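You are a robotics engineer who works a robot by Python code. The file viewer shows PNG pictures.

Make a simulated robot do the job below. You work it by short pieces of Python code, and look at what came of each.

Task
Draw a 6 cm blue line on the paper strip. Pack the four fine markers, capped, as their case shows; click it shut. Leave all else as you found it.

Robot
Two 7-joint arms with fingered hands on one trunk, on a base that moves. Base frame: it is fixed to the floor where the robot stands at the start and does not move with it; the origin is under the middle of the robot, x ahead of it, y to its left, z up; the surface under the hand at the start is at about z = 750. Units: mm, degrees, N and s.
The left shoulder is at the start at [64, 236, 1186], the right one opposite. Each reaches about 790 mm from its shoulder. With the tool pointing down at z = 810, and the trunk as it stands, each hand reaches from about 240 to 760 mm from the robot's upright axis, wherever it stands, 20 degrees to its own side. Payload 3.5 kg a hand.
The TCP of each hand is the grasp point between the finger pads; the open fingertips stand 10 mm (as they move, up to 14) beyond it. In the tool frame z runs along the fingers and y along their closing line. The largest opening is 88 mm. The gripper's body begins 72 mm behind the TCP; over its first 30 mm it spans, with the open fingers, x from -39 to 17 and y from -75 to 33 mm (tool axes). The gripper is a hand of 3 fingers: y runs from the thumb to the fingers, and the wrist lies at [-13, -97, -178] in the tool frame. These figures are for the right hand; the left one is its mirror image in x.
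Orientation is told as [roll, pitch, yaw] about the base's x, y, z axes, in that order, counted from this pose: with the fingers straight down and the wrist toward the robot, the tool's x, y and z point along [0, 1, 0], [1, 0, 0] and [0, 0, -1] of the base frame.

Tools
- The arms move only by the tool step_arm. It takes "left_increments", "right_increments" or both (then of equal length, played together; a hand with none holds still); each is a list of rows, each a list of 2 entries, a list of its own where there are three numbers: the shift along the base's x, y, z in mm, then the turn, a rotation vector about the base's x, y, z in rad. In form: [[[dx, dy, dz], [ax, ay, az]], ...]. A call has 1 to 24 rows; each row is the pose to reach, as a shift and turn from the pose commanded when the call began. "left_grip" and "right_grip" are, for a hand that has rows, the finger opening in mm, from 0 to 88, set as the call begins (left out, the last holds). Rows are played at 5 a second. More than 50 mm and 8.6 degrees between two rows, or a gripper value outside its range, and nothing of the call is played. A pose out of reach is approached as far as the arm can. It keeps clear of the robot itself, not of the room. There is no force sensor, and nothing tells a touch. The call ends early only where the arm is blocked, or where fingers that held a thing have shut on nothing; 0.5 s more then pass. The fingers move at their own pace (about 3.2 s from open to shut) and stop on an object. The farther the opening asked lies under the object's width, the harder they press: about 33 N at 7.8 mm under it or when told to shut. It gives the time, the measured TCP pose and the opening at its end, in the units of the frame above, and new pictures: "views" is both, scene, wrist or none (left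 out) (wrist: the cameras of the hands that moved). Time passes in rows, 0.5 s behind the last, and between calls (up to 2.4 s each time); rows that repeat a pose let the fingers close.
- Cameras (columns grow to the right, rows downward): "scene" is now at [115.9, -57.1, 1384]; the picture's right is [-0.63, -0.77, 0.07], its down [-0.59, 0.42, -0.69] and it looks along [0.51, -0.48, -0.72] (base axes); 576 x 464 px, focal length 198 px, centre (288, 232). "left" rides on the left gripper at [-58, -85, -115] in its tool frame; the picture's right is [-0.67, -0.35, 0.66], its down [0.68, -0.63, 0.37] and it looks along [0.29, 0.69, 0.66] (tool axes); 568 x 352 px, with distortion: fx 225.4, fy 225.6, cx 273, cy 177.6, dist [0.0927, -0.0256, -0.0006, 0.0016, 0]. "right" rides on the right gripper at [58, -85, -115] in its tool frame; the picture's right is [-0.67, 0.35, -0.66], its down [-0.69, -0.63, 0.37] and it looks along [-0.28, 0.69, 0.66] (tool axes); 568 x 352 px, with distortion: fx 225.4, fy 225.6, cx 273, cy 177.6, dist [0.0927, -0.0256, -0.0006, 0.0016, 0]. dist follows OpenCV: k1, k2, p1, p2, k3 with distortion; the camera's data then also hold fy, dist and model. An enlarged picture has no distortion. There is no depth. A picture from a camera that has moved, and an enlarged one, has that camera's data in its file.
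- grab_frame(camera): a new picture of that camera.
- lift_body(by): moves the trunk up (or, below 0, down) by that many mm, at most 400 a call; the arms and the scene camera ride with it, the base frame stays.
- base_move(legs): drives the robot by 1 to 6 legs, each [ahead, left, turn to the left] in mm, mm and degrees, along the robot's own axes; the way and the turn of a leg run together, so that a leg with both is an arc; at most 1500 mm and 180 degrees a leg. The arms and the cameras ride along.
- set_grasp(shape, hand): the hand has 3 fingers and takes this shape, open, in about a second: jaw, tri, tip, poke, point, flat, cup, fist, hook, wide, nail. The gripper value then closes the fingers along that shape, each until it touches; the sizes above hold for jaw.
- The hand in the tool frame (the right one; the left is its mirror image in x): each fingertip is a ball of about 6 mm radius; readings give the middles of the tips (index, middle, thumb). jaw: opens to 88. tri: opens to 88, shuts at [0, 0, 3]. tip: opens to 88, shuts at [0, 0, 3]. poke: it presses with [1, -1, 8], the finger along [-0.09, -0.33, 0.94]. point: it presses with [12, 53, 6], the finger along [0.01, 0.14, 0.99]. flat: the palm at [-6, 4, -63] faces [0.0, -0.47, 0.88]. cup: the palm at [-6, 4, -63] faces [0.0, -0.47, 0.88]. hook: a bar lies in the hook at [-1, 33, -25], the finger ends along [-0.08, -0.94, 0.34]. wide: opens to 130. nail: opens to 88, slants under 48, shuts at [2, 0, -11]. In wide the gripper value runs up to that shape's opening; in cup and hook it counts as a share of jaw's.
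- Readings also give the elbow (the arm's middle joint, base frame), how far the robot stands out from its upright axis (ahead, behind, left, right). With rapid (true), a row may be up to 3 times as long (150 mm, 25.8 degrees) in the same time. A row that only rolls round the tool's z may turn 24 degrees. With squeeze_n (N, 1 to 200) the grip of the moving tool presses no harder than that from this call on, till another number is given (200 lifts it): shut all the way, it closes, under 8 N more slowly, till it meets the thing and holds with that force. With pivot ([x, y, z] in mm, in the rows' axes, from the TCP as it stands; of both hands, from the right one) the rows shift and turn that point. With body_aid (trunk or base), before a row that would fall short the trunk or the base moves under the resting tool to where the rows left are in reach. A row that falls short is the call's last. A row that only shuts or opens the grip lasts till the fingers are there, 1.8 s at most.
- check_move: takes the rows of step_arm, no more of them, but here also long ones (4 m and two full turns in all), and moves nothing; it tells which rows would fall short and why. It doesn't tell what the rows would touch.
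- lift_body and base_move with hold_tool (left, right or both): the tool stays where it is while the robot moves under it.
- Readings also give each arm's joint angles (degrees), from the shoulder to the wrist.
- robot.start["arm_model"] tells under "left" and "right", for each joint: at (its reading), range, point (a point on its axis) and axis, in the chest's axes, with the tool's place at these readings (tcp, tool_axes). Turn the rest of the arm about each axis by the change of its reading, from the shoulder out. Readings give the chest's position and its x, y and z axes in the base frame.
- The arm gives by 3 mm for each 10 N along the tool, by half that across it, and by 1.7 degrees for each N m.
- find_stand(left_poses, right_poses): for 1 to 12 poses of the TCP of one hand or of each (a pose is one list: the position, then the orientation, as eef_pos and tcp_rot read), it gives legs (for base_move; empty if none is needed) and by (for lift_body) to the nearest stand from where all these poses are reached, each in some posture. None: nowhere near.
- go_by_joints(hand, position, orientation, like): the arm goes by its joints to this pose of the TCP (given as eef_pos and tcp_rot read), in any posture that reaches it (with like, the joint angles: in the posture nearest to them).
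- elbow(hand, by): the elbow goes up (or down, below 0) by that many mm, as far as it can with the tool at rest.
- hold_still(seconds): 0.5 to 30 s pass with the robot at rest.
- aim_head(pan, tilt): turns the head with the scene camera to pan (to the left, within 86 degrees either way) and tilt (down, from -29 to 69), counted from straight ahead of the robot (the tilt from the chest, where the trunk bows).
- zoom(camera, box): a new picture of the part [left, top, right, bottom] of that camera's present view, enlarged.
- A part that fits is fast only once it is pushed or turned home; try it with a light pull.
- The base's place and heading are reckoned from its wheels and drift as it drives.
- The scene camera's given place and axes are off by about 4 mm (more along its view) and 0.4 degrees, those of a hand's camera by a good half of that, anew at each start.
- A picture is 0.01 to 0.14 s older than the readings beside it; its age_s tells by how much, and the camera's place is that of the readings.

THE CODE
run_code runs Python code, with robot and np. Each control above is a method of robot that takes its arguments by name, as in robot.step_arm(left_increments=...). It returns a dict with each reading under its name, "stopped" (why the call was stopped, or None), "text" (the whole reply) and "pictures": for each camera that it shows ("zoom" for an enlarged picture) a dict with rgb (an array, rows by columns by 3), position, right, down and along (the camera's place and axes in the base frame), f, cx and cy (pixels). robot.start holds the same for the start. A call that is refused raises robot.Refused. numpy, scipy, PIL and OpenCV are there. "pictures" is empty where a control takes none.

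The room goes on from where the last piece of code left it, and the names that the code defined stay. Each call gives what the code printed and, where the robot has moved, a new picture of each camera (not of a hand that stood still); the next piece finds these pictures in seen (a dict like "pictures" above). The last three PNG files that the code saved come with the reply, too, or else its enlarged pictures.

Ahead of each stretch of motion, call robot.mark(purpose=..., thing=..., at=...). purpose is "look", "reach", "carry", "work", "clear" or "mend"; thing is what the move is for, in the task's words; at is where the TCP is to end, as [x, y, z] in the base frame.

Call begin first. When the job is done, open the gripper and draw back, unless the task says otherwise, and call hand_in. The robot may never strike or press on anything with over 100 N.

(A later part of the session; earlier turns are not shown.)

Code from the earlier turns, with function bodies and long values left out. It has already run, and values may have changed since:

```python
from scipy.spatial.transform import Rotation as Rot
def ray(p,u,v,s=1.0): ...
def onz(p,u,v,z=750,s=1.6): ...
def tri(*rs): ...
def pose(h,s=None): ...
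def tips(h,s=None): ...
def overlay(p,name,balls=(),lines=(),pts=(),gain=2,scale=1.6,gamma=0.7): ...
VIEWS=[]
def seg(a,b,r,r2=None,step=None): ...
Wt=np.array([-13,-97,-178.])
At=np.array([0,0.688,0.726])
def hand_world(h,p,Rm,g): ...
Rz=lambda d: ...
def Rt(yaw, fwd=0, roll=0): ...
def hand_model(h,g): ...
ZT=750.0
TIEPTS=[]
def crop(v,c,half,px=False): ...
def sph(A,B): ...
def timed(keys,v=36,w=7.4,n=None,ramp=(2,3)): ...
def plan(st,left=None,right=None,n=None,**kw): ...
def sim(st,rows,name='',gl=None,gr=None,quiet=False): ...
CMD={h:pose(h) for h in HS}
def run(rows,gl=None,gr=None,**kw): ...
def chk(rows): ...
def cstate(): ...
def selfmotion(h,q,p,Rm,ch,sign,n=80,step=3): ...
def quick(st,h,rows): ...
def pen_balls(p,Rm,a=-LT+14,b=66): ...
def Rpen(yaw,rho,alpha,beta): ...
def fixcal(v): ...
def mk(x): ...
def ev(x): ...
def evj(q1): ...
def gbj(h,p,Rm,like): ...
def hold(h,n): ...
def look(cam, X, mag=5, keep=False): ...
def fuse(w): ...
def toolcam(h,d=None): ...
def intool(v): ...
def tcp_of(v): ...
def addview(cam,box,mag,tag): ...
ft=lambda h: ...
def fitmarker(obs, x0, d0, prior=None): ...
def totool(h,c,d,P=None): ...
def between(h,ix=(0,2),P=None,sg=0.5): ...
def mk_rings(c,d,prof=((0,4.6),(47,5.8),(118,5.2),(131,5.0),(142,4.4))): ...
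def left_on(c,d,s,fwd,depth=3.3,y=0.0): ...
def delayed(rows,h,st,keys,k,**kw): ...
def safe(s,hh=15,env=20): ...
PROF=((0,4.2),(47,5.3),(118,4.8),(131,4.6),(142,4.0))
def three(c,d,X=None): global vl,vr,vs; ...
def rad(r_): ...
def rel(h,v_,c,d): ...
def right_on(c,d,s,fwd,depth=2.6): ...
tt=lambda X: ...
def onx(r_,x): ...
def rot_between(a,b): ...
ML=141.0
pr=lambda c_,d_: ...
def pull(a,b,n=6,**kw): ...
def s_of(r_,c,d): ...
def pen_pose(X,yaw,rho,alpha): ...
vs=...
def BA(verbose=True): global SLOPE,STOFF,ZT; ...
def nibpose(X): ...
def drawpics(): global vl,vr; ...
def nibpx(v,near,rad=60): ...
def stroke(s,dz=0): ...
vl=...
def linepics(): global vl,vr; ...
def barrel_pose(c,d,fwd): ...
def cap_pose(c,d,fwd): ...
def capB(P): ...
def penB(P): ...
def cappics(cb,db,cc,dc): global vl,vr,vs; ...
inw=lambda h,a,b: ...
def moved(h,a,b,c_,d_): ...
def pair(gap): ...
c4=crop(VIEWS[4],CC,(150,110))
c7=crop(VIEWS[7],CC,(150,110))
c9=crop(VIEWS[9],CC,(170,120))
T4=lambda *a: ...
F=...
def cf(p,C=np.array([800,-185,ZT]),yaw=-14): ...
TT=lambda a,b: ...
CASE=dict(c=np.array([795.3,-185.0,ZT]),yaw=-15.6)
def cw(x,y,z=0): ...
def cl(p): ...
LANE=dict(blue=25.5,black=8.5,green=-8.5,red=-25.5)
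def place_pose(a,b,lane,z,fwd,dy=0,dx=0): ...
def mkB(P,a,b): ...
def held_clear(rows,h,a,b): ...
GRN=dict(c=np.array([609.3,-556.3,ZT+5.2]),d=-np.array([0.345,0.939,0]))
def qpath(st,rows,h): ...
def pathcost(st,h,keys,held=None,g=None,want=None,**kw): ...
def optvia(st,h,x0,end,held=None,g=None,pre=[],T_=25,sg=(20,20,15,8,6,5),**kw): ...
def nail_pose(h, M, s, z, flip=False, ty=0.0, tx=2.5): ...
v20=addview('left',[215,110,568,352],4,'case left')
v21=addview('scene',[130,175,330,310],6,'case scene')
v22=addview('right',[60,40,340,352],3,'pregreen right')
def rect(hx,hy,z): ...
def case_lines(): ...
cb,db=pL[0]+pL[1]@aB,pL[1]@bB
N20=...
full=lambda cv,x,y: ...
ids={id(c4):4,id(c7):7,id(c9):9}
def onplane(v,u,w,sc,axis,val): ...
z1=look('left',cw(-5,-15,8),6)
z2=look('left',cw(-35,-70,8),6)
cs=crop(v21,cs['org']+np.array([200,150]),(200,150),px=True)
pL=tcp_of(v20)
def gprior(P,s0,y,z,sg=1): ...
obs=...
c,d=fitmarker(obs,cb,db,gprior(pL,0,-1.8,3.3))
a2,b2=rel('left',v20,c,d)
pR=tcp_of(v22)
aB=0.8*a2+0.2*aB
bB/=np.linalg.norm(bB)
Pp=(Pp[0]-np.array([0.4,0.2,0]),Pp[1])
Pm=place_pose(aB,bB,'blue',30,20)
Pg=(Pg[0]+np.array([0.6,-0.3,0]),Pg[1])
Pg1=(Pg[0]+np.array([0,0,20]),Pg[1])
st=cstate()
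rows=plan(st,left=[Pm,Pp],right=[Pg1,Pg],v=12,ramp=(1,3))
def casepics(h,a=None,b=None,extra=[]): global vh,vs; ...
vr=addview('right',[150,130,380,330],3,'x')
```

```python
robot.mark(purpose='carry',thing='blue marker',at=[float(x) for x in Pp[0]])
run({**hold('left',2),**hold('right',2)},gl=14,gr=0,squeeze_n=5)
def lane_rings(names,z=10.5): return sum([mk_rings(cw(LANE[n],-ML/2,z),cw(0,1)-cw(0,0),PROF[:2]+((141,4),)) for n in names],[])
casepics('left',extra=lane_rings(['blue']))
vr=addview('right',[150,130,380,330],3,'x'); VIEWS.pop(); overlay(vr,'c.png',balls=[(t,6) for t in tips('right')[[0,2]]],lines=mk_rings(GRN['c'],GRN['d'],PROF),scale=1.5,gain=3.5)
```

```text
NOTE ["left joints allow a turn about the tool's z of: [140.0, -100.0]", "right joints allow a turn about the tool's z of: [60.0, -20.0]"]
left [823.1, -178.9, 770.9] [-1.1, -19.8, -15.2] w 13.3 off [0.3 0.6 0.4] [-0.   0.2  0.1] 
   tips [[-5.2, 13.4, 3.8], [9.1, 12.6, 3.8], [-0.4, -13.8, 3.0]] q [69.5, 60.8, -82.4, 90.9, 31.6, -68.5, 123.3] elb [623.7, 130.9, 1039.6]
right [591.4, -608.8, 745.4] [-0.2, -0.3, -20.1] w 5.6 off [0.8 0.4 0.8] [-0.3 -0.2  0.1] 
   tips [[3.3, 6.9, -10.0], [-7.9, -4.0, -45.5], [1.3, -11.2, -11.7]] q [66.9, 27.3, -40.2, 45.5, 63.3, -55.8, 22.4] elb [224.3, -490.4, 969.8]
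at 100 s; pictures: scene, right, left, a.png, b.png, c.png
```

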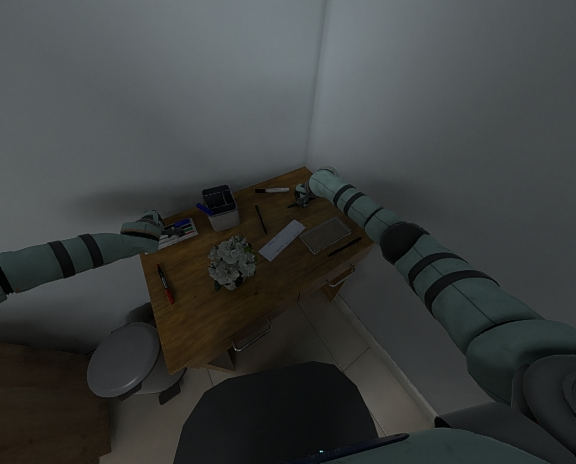

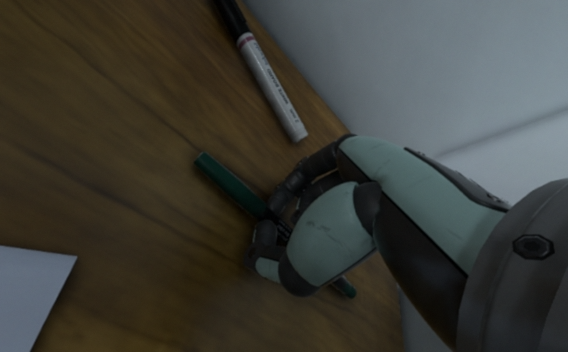

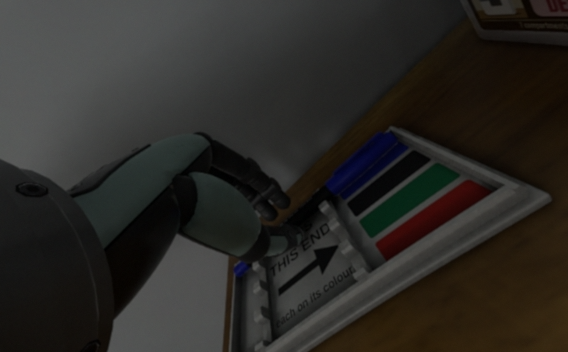

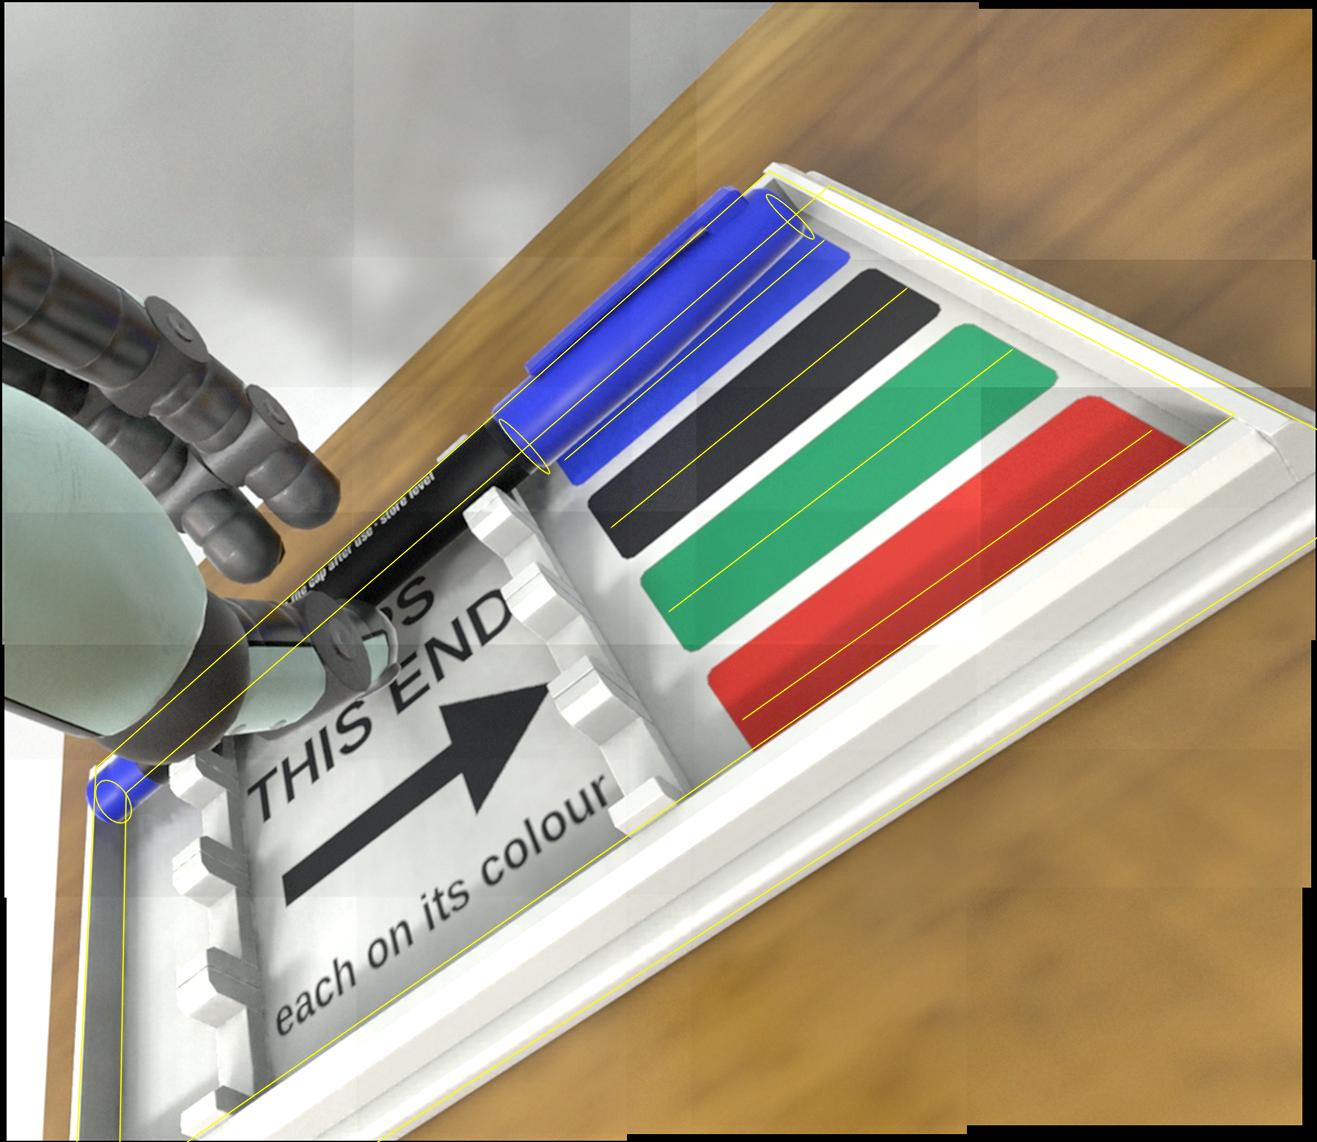

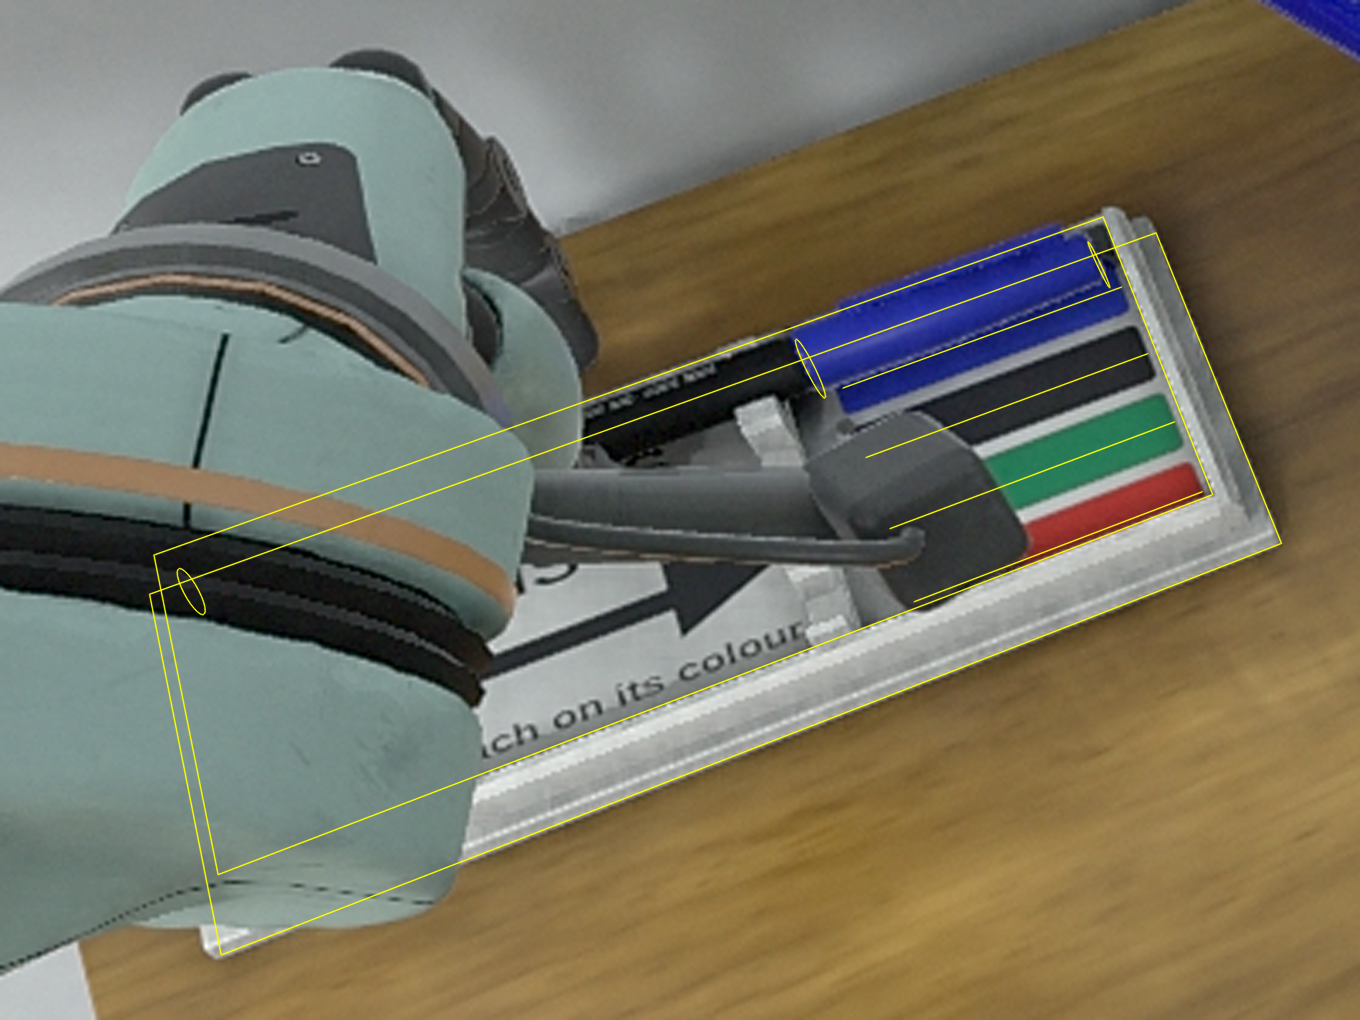

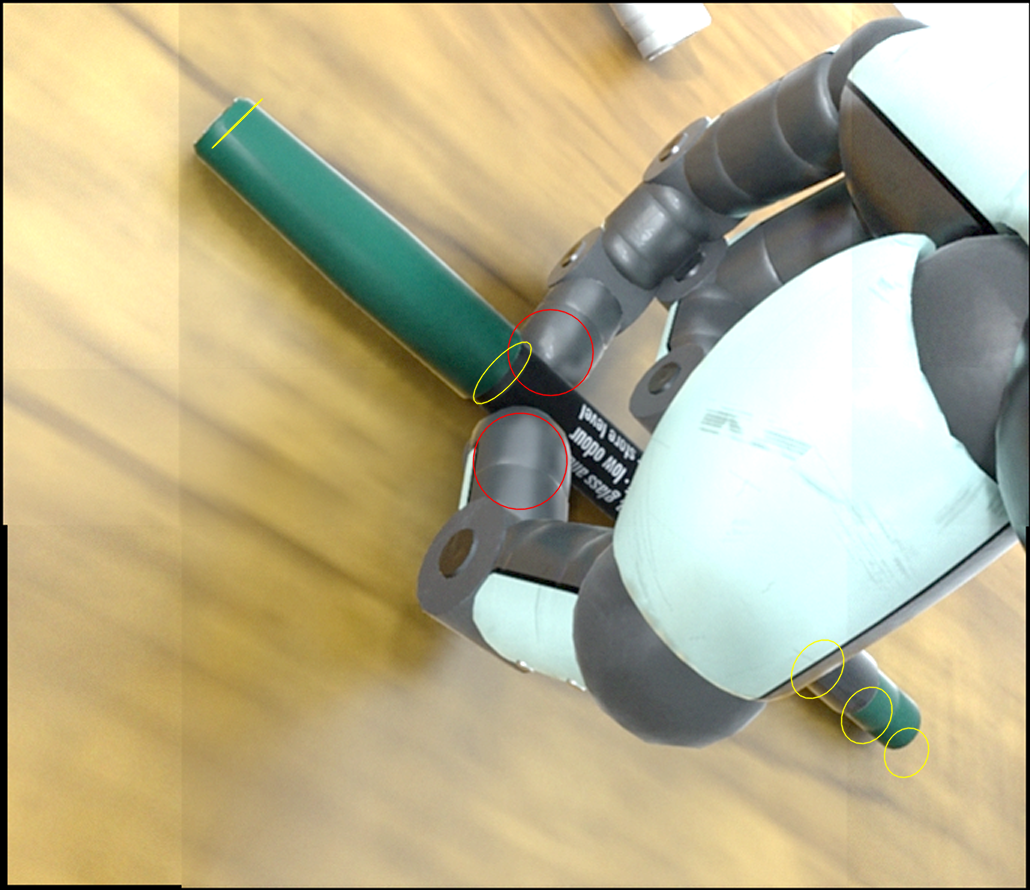

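```python
aG=np.array([56.5,-2.5,-11.5]); bG=np.array([-1,0.01,0.03]); bG/=np.linalg.norm(bG)
st=cstate(); PR0=CMD['right']; PL0=CMD['left']
up=lambda P,z:(P[0]+np.array([0,0,z]),P[1])
for pos,yaw in [((440,-470,880),65),((470,-480,880),65),((480,-470,890),55),((500,-480,890),55),((500,-450,910),45),((520,-470,910),60)]:
    PH=(np.array(pos,float),Rt(yaw,30)); cg,dg=PH[0]+PH[1]@aG,PH[1]@bG
    PLg=left_on(cg,dg,101,30); PLp=(PLg[0]-40*PLg[1][:,2],PLg[1])
    rows=plan(st,left=[up(PL0,45),(np.array([750,-147,925.]),Rt(-48,9,-4)),(PLp[0]+np.array([40,50,45]),Rt(yaw-175,24))  ,PLp],right=[up(PR0,60),PH])
    s=sim(st,rows,f'{pos} {yaw}',gl=26); Q=qpath(st,rows,'left'); print('  q6 max',Q[:,5].max().round())
    s=sim(s,plan(s,left=[PLg]),'  in')
```

```text
== (440, -470, 880) 65: 20 rows, hand-hand 9
  left err 0.2 dq 14 q [ 86.  33. -72.  81. 117. -25. -25.] elb [ 603.  -38. 1056.] {'plant': 66, 'holder': 63, 'bwall': 25, 'desk': 44}
  right err 0.1 dq 7 q [  50.   43.  -22.   77.  150. -104.  -43.] elb [ 111. -535.  946.] {'rwall': 58, 'desk': 17}
  q6 max -19.0
==   in: 4 rows, hand-hand 5
  left err 0.1 dq 2 q [ 82.  27. -71.  75. 117. -26. -31.] elb [ 586.  -56. 1029.] {'plant': 50}
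== (470, -480, 880) 65: 20 rows, hand-hand 9
  left err 0.2 dq 14 q [ 84.  30. -67.  73. 125. -33. -34.] elb [ 596.  -45. 1043.] {'plant': 71, 'holder': 60, 'bwall': 25, 'desk': 43}
  right err 0.1 dq 7 q [  55.   39.  -22.   67.  149. -107.  -44.] elb [ 146. -528.  955.] {'rwall': 55, 'desk': 17}
  q6 max -21.0
==   in: 4 rows, hand-hand 5
  left err 0.1 dq 3 q [ 81.  24. -65.  66. 125. -33. -40.] elb [ 578.  -64. 1019.] {'plant': 56}
== (480, -470, 890) 55: 20 rows, hand-hand 9
  left err 0.2 dq 15 q [ 84.  26. -61.  61. 141. -52. -47.] elb [ 585.  -64. 1042.] {'holder': 61, 'bwall': 25, 'desk': 44}
  right err 0.2 dq 7 q [ 51.  41. -21.  78. 139. -92. -41.] elb [ 123. -530.  944.] {'rwall': 75, 'desk': 16}
  q6 max -24.0
==   in: 4 rows, hand-hand 5
  left err 0.1 dq 2 q [ 82.  20. -61.  54. 141. -51. -52.] elb [ 567.  -82. 1024.] {'plant': 70}
== (500, -480, 890) 55: 20 rows, hand-hand 9
  left err 0.1 dq 16 q [ 86.  22. -59.  51. 145. -58. -51.] elb [ 575.  -81. 1045.] {'holder': 59, 'bwall': 25, 'desk': 44}
  right err 0.2 dq 6 q [ 55.  38. -21.  71. 139. -95. -42.] elb [ 147. -526.  950.] {'rwall': 70, 'desk': 16}
  q6 max -24.0
==   in: 4 rows, hand-hand 5
  left err 0.1 dq 3 q [ 84.  16. -58.  43. 145. -58. -56.] elb [ 553. -101. 1030.] {'plant': 78}
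== (500, -450, 910) 45: 21 rows, hand-hand 8
  left err 0.1 dq 17 q [ 89.  23. -60.  46. 157. -73. -54.] elb [ 575.  -85. 1062.] {'holder': 63, 'bwall': 25, 'desk': 44}
  right err 0.1 dq 7 q [ 49.  42. -21.  89. 126. -77. -33.] elb [ 114. -530.  940.] {'desk': 15}
  q6 max -26.0
==   in: 4 rows, hand-hand 5
  left err 0.2 dq 2 q [ 87.  18. -60.  41. 156. -72. -58.] elb [ 559. -101. 1045.] {}
== (520, -470, 910) 60: 20 rows, hand-hand 9
  left err 0.2 dq 15 q [ 86.  29. -60.  59. 142. -52. -45.] elb [ 594.  -55. 1055.] {'holder': 63, 'bwall': 25, 'desk': 43}
  right err 0.1 dq 6 q [  61.   35.  -21.   64.  142. -102.  -41.] elb [ 182. -520.  968.] {'rwall': 78, 'desk': 17}
  q6 max -26.0
==   in: 4 rows, hand-hand 5
  left err 0.1 dq 2 q [ 84.  23. -60.  52. 141. -51. -50.] elb [ 577.  -74. 1037.] {}
at 100 s; pictures: none, as the robot has not moved
```

```python
SHAPE={'left':'jaw','right':'nail'}
_hm=hand_model
def hand_model(h,g):
    if SHAPE[h]!='nail': return _hm(h,g)
    k=g/88; y=6+g/2; zt=-11 if g<48 else 2
    pip=np.array([6,35+18*k,-28-4*k]); B=seg([2.5,y,zt],pip,6.5,8)+seg(pip,[7,24,-62],9,11)
    pm=np.array([-11,19,-22]); B+=seg([-13,24,-62],pm,11,9)+seg(pm,[-9,-6,-28],8,7)
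    ip=np.array([2,-y-13,zt-10]); mcp=np.array([3,-30-13*k,-44-3*k]); B+=seg([2,-y,zt],ip,6.5,8)+seg(ip,mcp,8,10)+seg(mcp,[4,-25,-76],13,17)
    B+=seg([-5,15,-72],Wt+95*At,20,24)+seg(Wt+76*At,Wt+0*At,38,47)+[(60,-91,-121,20)]+seg([60,-91,-121],Wt+76*At,9)+[(52,-88,-140,10)]
    B=np.array(B)
    if h=='left': B[:,0]*=-1
    return B
PH=(np.array([485,-474,878.]),Rt(60,33)); cg,dg=PH[0]+PH[1]@aG,PH[1]@bG
PLg=left_on(cg,dg,102,33); PLp=(PLg[0]-40*PLg[1][:,2]+8*dg,PLg[1])
KL=optvia(st,'left',[[750,-147,920,-48,9,-4],[590,-420,965,-116,22,0]],[PLp],pre=[up(PL0,30)],g=26,T_=35)
rl=plan(st,left=KL)['left']
rr=[up(PR0,z) for z in (6,14,22)]; rr+=timed([rr[-1],up(PR0,70),PH],n=len(rl)-3-2,ramp=(2,3)); rr+=[PH]*(len(rl)-len(rr))
rows=dict(left=rl,right=rr); print(len(rl),len(rr))
s=sim(st,rows,'to handover',gl=26); held_clear(rows,'right',aG,bG); print('marker-left',min(sph(hand_world('left',*P,26),mkB(Q,aG,bG)) for P,Q in zip(rl,rr)))
s=sim(s,plan(s,left=[PLg]),'in'); print([ (P[0]-PL0[0]).round(0) for P in rl[:5]])
```

```text
tries 398 cost 20.0 rows 18 dq 10 {'plant': 45, 'holder': 46, 'bwall': 25, 'desk': 44} 
 [[ 692. -177.  861.  -51.   37.   -3.]
 [ 582. -373.  930.  -95.   32.   -7.]]
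18 18
== to handover: 18 rows, hand-hand 20
  left err 0.1 dq 10 q [ 94.  30. -87.  62. -19.  36.  86.] elb [ 595.  -61. 1088.] {'plant': 45, 'holder': 46, 'bwall': 25, 'desk': 44}
  right err 0.1 dq 9 q [  53.   37.  -20.   69.  145. -100.  -46.] elb [ 144. -522.  943.] {'rwall': 63, 'desk': 14}
  held {'rwall': 89}
marker-left 32.85514685321004
== in: 4 rows, hand-hand 7
  left err 0.2 dq 2 q [ 91.  25. -86.  58. -20.  34.  84.] elb [ 581.  -78. 1064.] {'plant': 53}
[array([ 0.,  0., 12.]), array([-12.,   0.,  30.]), array([-36.,   1.,  46.]), array([-60.,   1.,  58.]), array([-85.,  -1.,  70.])]
at 100 s; pictures: none, as the robot has not moved
```

```python
_pc=pathcost
def pathcost(st,h,keys,held=None,g=None,want=None,**kw):
    r=list(_pc(st,h,keys,held,g,want,**kw)); Q=qpath(st,r[1],h); r[0]+=0.3*max(0,Q[:,5].max()+26); return r
KL=optvia(st,'left',[[740,-150,915,-52,15,-4],[590,-400,960,-116,25,-5]],[PLp],pre=[up(PL0,30)],g=26,T_=35)
rl=plan(st,left=KL)['left']
rr=[up(PR0,z) for z in (6,14,22)]; rr+=timed([rr[-1],up(PR0,70),PH],n=len(rl)-3-2,ramp=(2,3)); rr+=[PH]*(len(rl)-len(rr))
rows=dict(left=rl,right=rr); print(len(rl),len(rr))
s=sim(st,rows,'to handover',gl=26); held_clear(rows,'right',aG,bG); print('marker-left',min(sph(hand_world('left',*P,26),mkB(Q,aG,bG)) for P,Q in zip(rl,rr)))
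print(qpath(st,rows,'left')[:,5].round(),[ (P[0]-PL0[0]).round(0) for P in rl[:4]])
def near(PL,PR,gl,gr):
    A=hand_world('left',*PL,gl); B=hand_world('right',*PR,gr)
    D=np.linalg.norm(A[:,None,:3]-B[None,:,:3],axis=2)-A[:,None,3]-B[None,:,3]
    i,j=np.unravel_index(D.argmin(),D.shape)
    print(D.min().round(1),PL[1].T@(A[i,:3]-PL[0]),A[i,3],PR[1].T@(B[j,:3]-PR[0]),B[j,3])
near(PLg,PH,26,6); near(left_on(cg,dg,105,33),PH,22,6)
```

```text
tries 364 cost 21.0 rows 19 dq 12 {'plant': 67, 'holder': 46, 'bwall': 25, 'desk': 44} 
 [[ 726. -227.  945.  -52.    0.   -7.]
 [ 617. -395.  945.  -98.   16.  -18.]]
19 19
== to handover: 19 rows, hand-hand 20
  left err 0.2 dq 12 q [ 78.  24. -52.  62. 131. -50. -45.] elb [ 579.  -55. 1009.] {'plant': 67, 'holder': 46, 'bwall': 25, 'desk': 44}
  right err 0.1 dq 9 q [  53.   37.  -20.   69.  145. -100.  -46.] elb [ 144. -522.  943.] {'rwall': 63, 'desk': 14}
  held {'rwall': 89}
marker-left 32.85514685321004
[-69. -68. -64. -59. -55. -51. -49. -46. -45. -44. -44. -45. -46. -48. -49. -48. -49. -49. -50.] [array([ 0.,  0., 12.]), array([-7., -3., 34.]), array([-23., -11.,  63.]), array([-39., -19.,  89.])]
6.5 [ -7.   32.3 -39.8] 9.8 [-13.  24. -62.] 11.0
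9.6 [ -7.   31.8 -39.5] 9.8 [-13.  24. -62.] 11.0
at 100 s; pictures: none, as the robot has not moved
```

```python
if chk(rows):
    robot.mark(purpose='carry',thing='green marker',at=[float(x) for x in PH[0]])
    run(rows,gl=24)
    c,d=inw('right',aG,bG)
def three2(c,d):
    global vr,vl,vs
    L=mk_rings(c,d,PROF[:4]+((141,4),))
    vr=addview('right',[170,120,420,352],3,'x'); VIEWS.pop(); overlay(vr,'c.png',balls=[(t,6) for t in tips('right')[[0,2]]],lines=L,scale=1.5,gain=2.5)
    vl=addview('left',[190,90,450,330],4,'x'); VIEWS.pop(); overlay(vl,'a.png',balls=[(t,6) for t in tips('left')],lines=L,scale=1.2,gain=3.5)
    vs=look('scene',c+70*d,6); vs=crop(vs,c+70*d,(200,150)); overlay(vs,'b.png',lines=L,scale=3)
three2(c,d)
```

```text
every row is in reach
NOTE ["left joints allow a turn about the tool's z of: [30.0, -20.0]", "right joints allow a turn about the tool's z of: [170.0, -40.0]"]
left [539.8, -485.9, 921.4] [-1.5, -32.9, -117.8] w 22.9 off [-0.6 -0.7  1. ] [ 0.1  0.1 -0. ] 
   tips [[-5.3, 17.7, 4.1], [8.1, 17.0, 3.5], [0.0, -19.2, 3.1]] q [76.7, 24.2, -50.3, 63.0, 128.7, -50.6, -43.2] elb [575.9, -52.9, 1006.2]
right [484.7, -474.2, 878.7] [0.1, -33.5, 59.8] w 4.8 off [-0.3 -0.2  0.7] [ 0.5 -0.2 -0.1] 
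   tips [[3.3, 6.9, -10.0], [-7.4, -3.0, -46.8], [2.2, -10.7, -11.3]] q [52.9, 37.6, -20.2, 70.6, 144.8, -99.3, -44.6] elb [140.7, -522.3, 940.2]
at 105 s; pictures: scene, right, left, c.png, a.png, b.png
```

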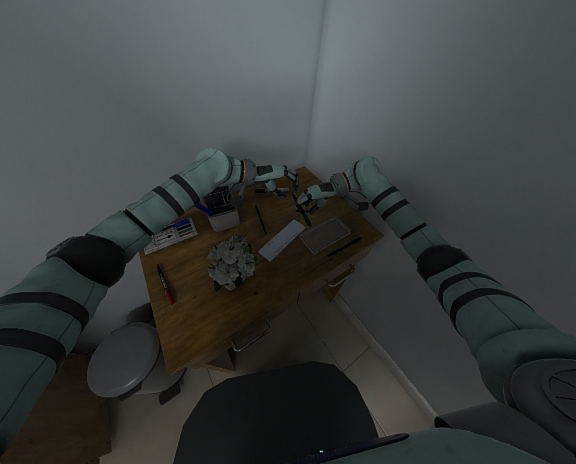

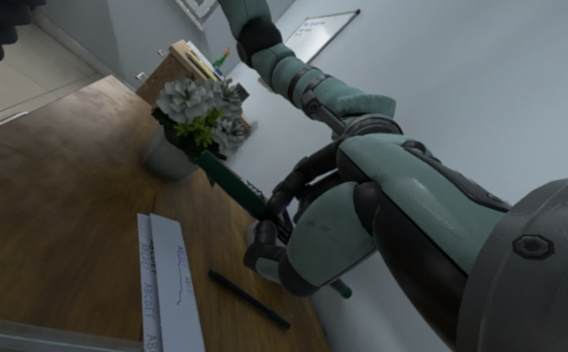

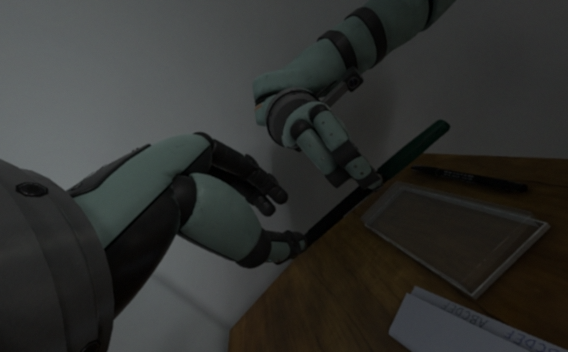

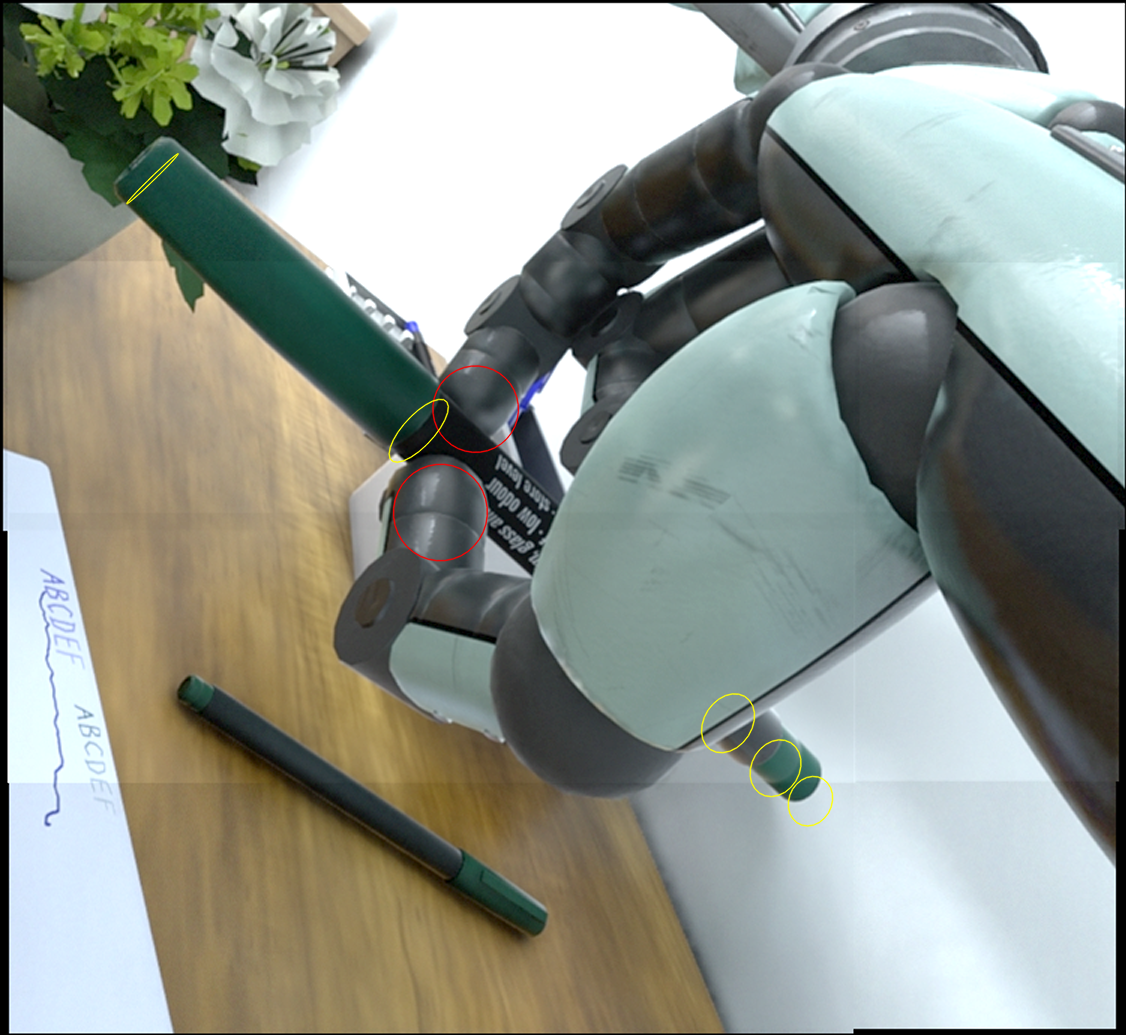

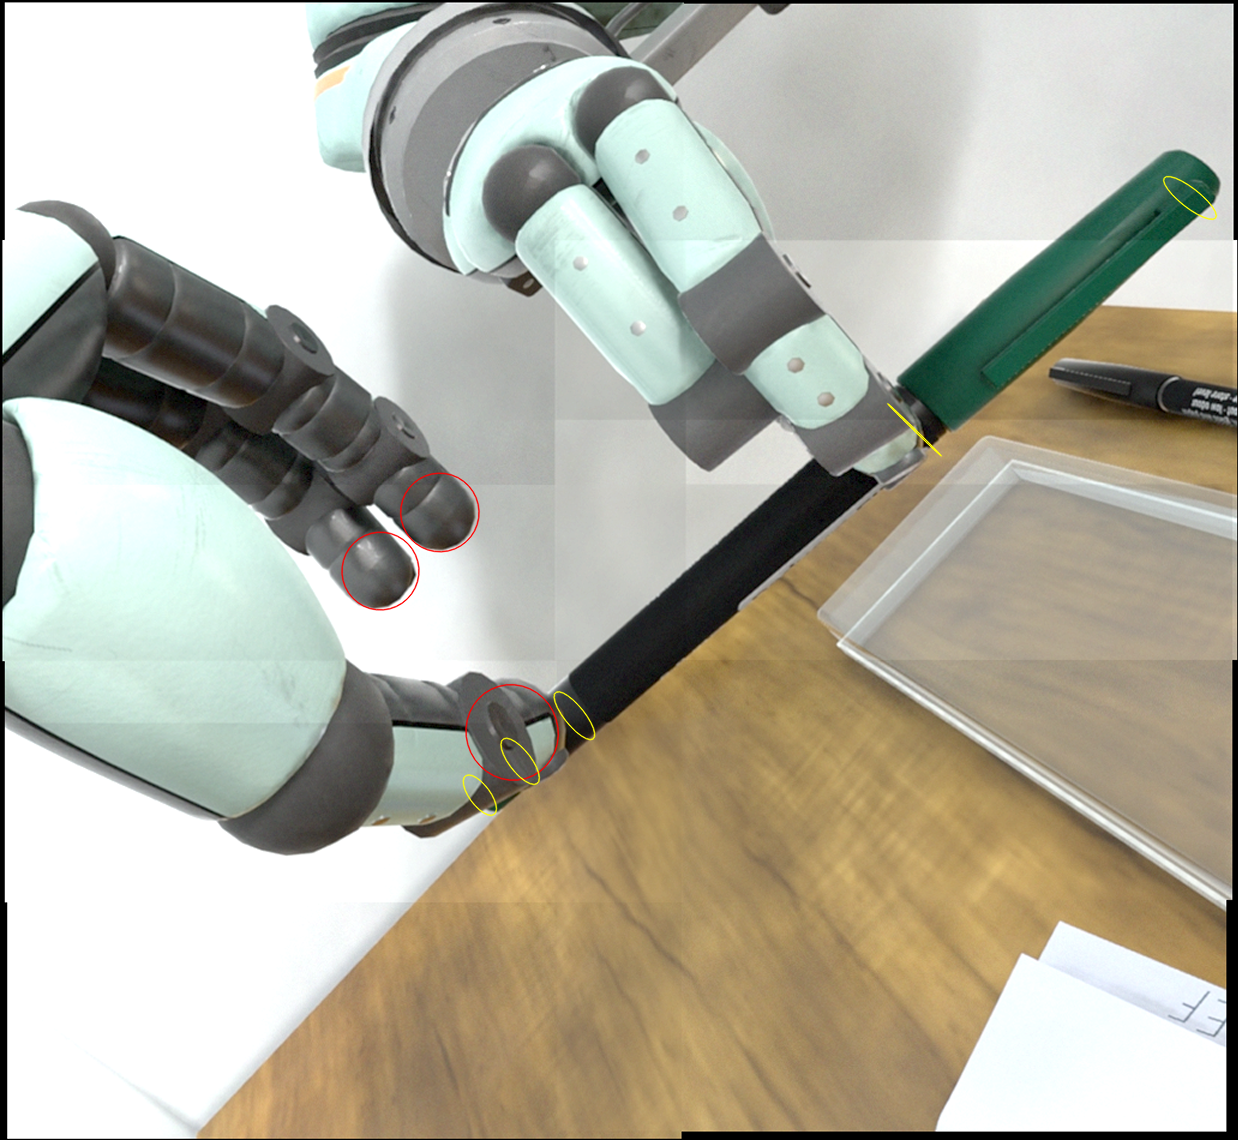

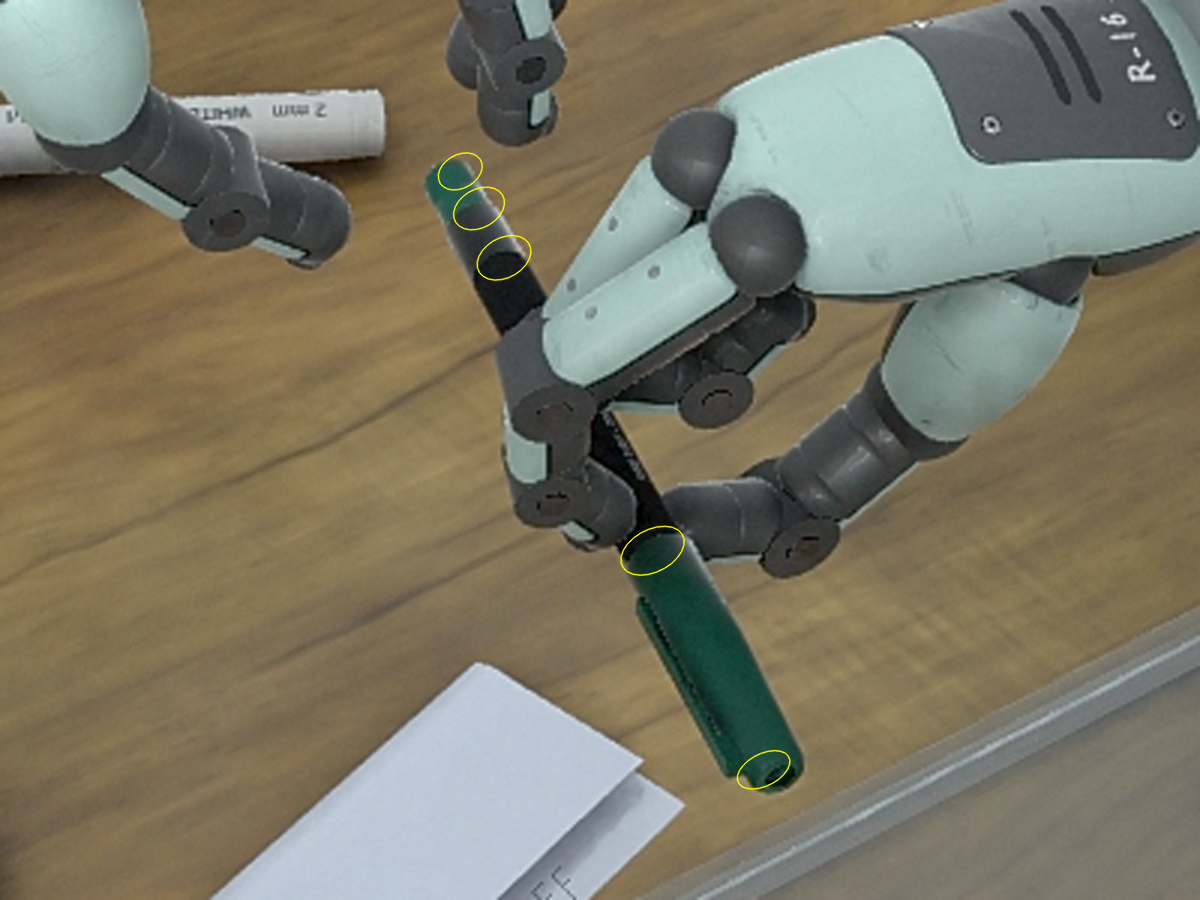

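```python
obs=[(ray(vl,1195,175,1.2),0,0.6),(ray(vl,923,408,1.2),47,0.7),(ray(vl,700,603,1.2),None,0.5),(ray(vl,592,697,1.2),None,0.5),
     (ray(vr,142,165,1.5),0,0.6),(ray(vr,799,778,1.5),141,0.7),(ray(vr,412,421,1.5),47,0.7),(ray(vs,777,774,3),0,1),(ray(vs,447,178,3),141,1),(ray(vs,516,300,3),None,1)]
c,d=fitmarker(obs,c,d); print(c,d*100)
aG,bG=rel('right',vr,c,d)
offL=0.5*(tcp_of(vl)[0]+pose('left')[0])-CMD['left'][0]; print(offL)
PLg=left_on(c,d,103,33,3.2); near(PLg,pose('right'),24,5)
PLg=(PLg[0]-0.6*offL,PLg[1])
st=cstate(); rows=plan(st,left=[PLg],v=16); s=sim(st,rows,'in')
if s['hh']>5 and chk(rows):
    robot.mark(purpose='reach',thing='green marker',at=[float(x) for x in PLg[0]])
    run(rows); three2(c,d); rel('left',vl,c,d)
```

```text
fit resid 0.78
[ 428.9 -453.5  887.4] [ 89.2 -45.1  -1.9]
right [ 57.5  -3.7 -12.6] [-99.8   3.9   4.5] [(54.6, array([0.3, 8.4, 0.1])), (63.2, array([ -1.8,  -1.8, -37.1])), (55.0, array([-0.4, -9.2, -1.2]))]
[-0.7 -0.9  0.8]
5.6 [ -7.   32.1 -39.6] 9.8 [-12.6  23.  -54. ] 10.6
== in: 5 rows, hand-hand 6
  left err 0.2 dq 2 q [ 74.  20. -52.  61. 125. -45. -46.] elb [565. -63. 987.] {'plant': 50}
every row is in reach
NOTE ["left joints allow a turn about the tool's z of: [30.0, -20.0]"]
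left [522.4, -496.8, 888.1] [-1.3, -32.7, -115.8] w 22.9 off [0.4 1.1 0.5] [ 0.3 -0.1  0.3] 
   tips [[-5.3, 17.7, 4.1], [8.1, 17.0, 3.5], [0.0, -19.2, 3.1]] q [75.0, 22.0, -53.9, 63.2, 125.5, -43.4, -45.0] elb [570.1, -55.7, 992.6]
left [-102.8    0.9    3.8] [100.    0.5   0.2] [(97.6, array([-0.1, 16.3,  0.1])), (111.0, array([-0.1, 15.5, -0.6])), (102.7, array([  0.1, -20.6,  -0.9]))]
at 107 s; pictures: scene, left, c.png, a.png, b.png
```

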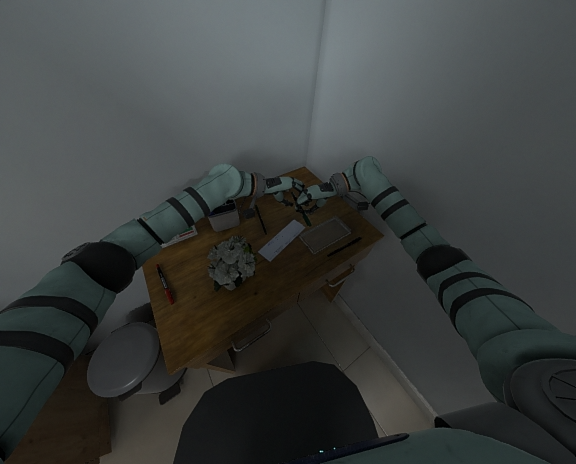

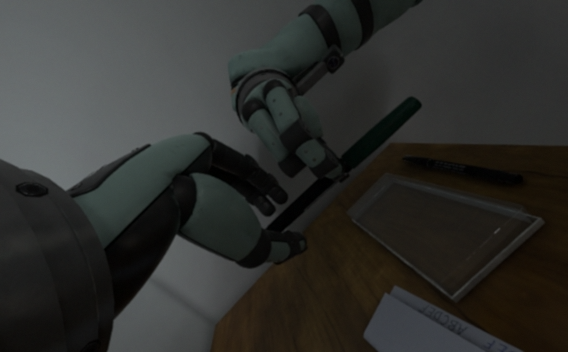

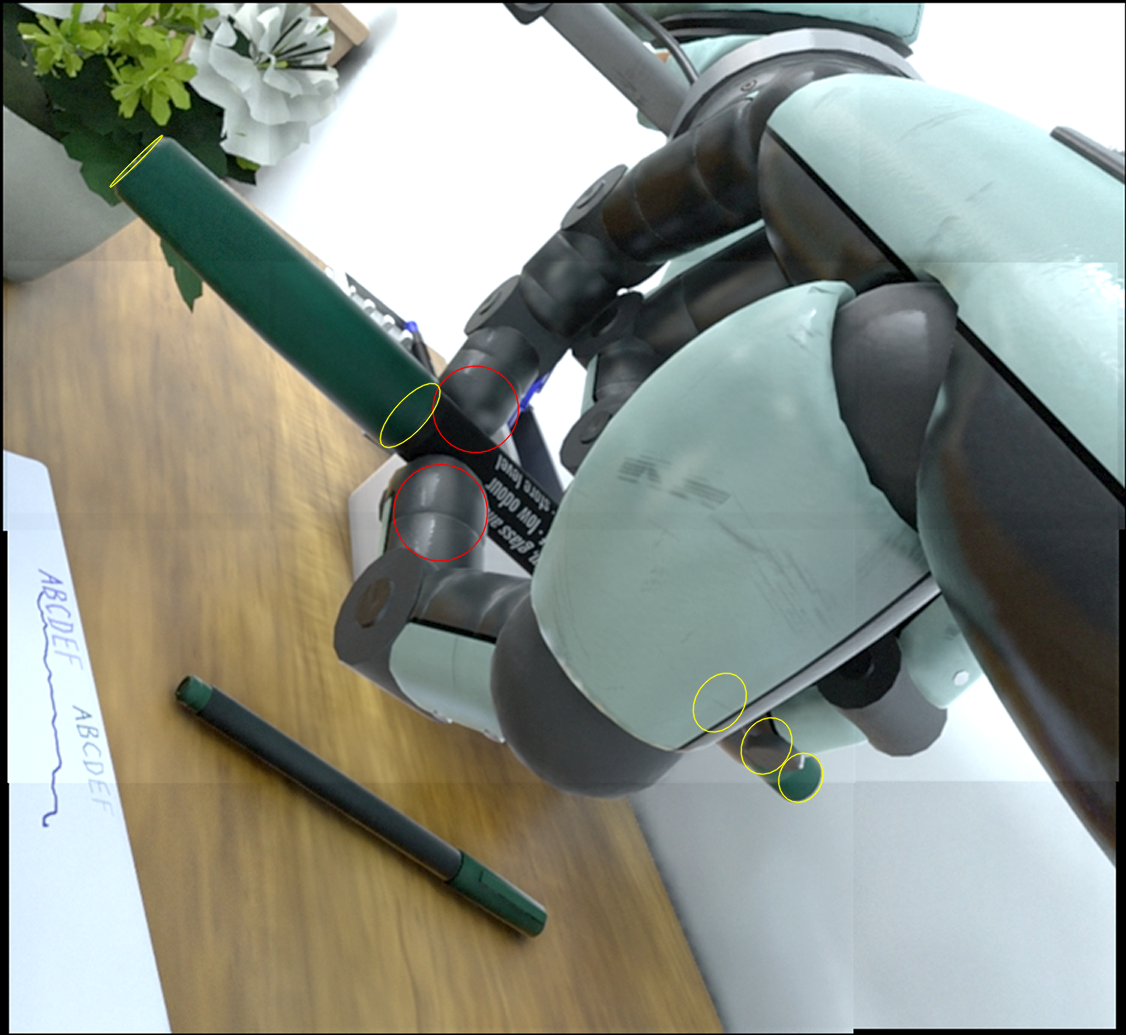

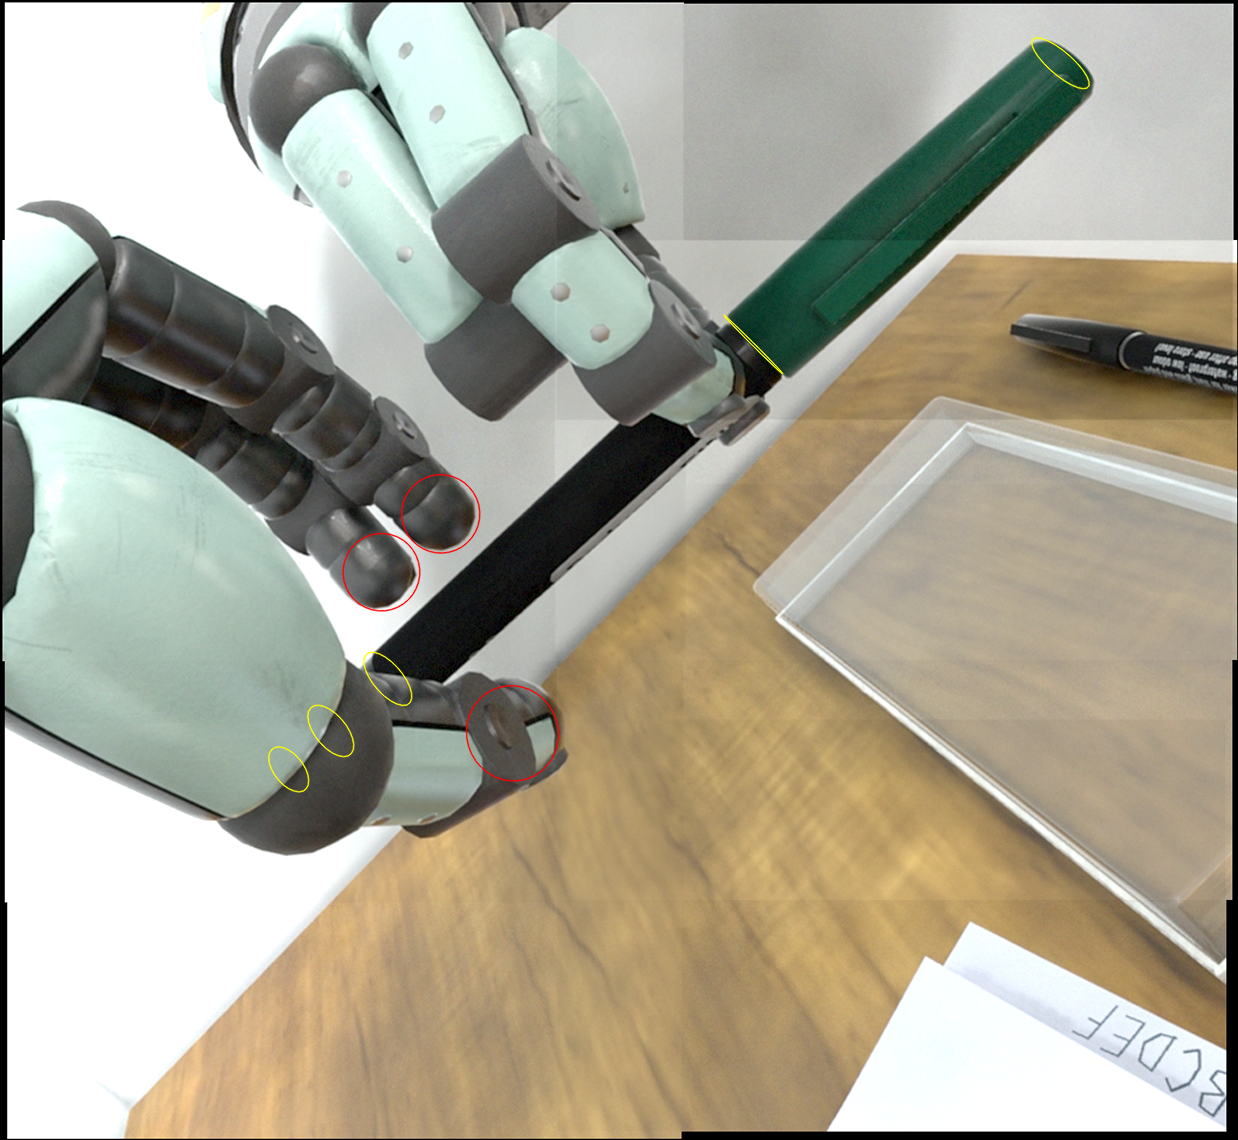

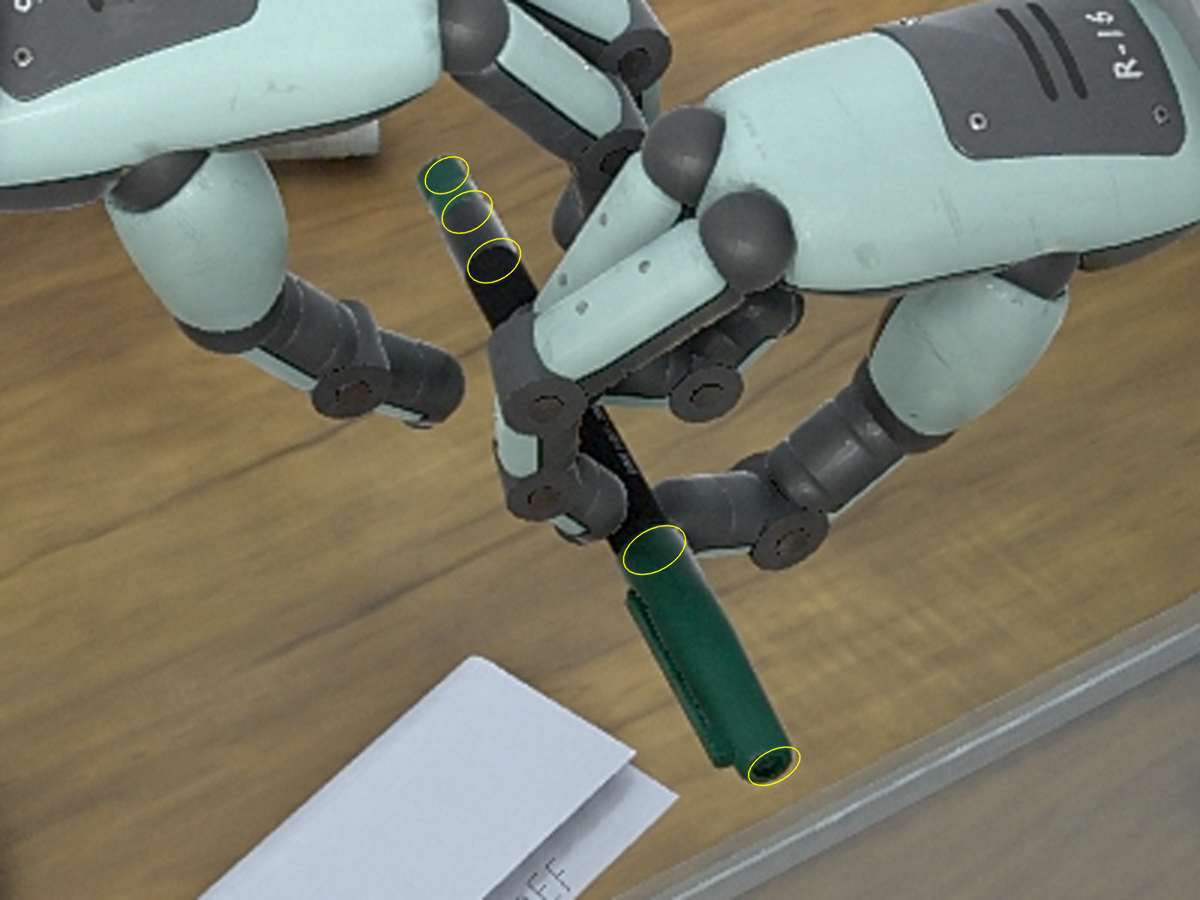

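```python
PLg=(CMD['left'][0]+0.7*CMD['left'][1][:,2]+1.5*CMD['left'][1][:,1],CMD['left'][1])
run({'left':[PLg]*4},gl=0,squeeze_n=11); three2(c,d)
```

```text
NOTE ["left joints allow a turn about the tool's z of: [30.0, -20.0]"]
left [522.5, -498.5, 887.9] [-1.3, -32.7, -115.8] w 3.1 off [1.2 0.9 0. ] [ 0.3 -0.1  0.3] 
   tips [[-4.3, 7.1, 3.6], [9.2, 8.0, 3.1], [0.1, -11.0, 2.7]] q [75.1, 21.7, -53.9, 62.8, 125.4, -43.4, -45.1] elb [565.5, -56.4, 992.7]
at 108 s; pictures: scene, left, c.png, a.png, b.png
```

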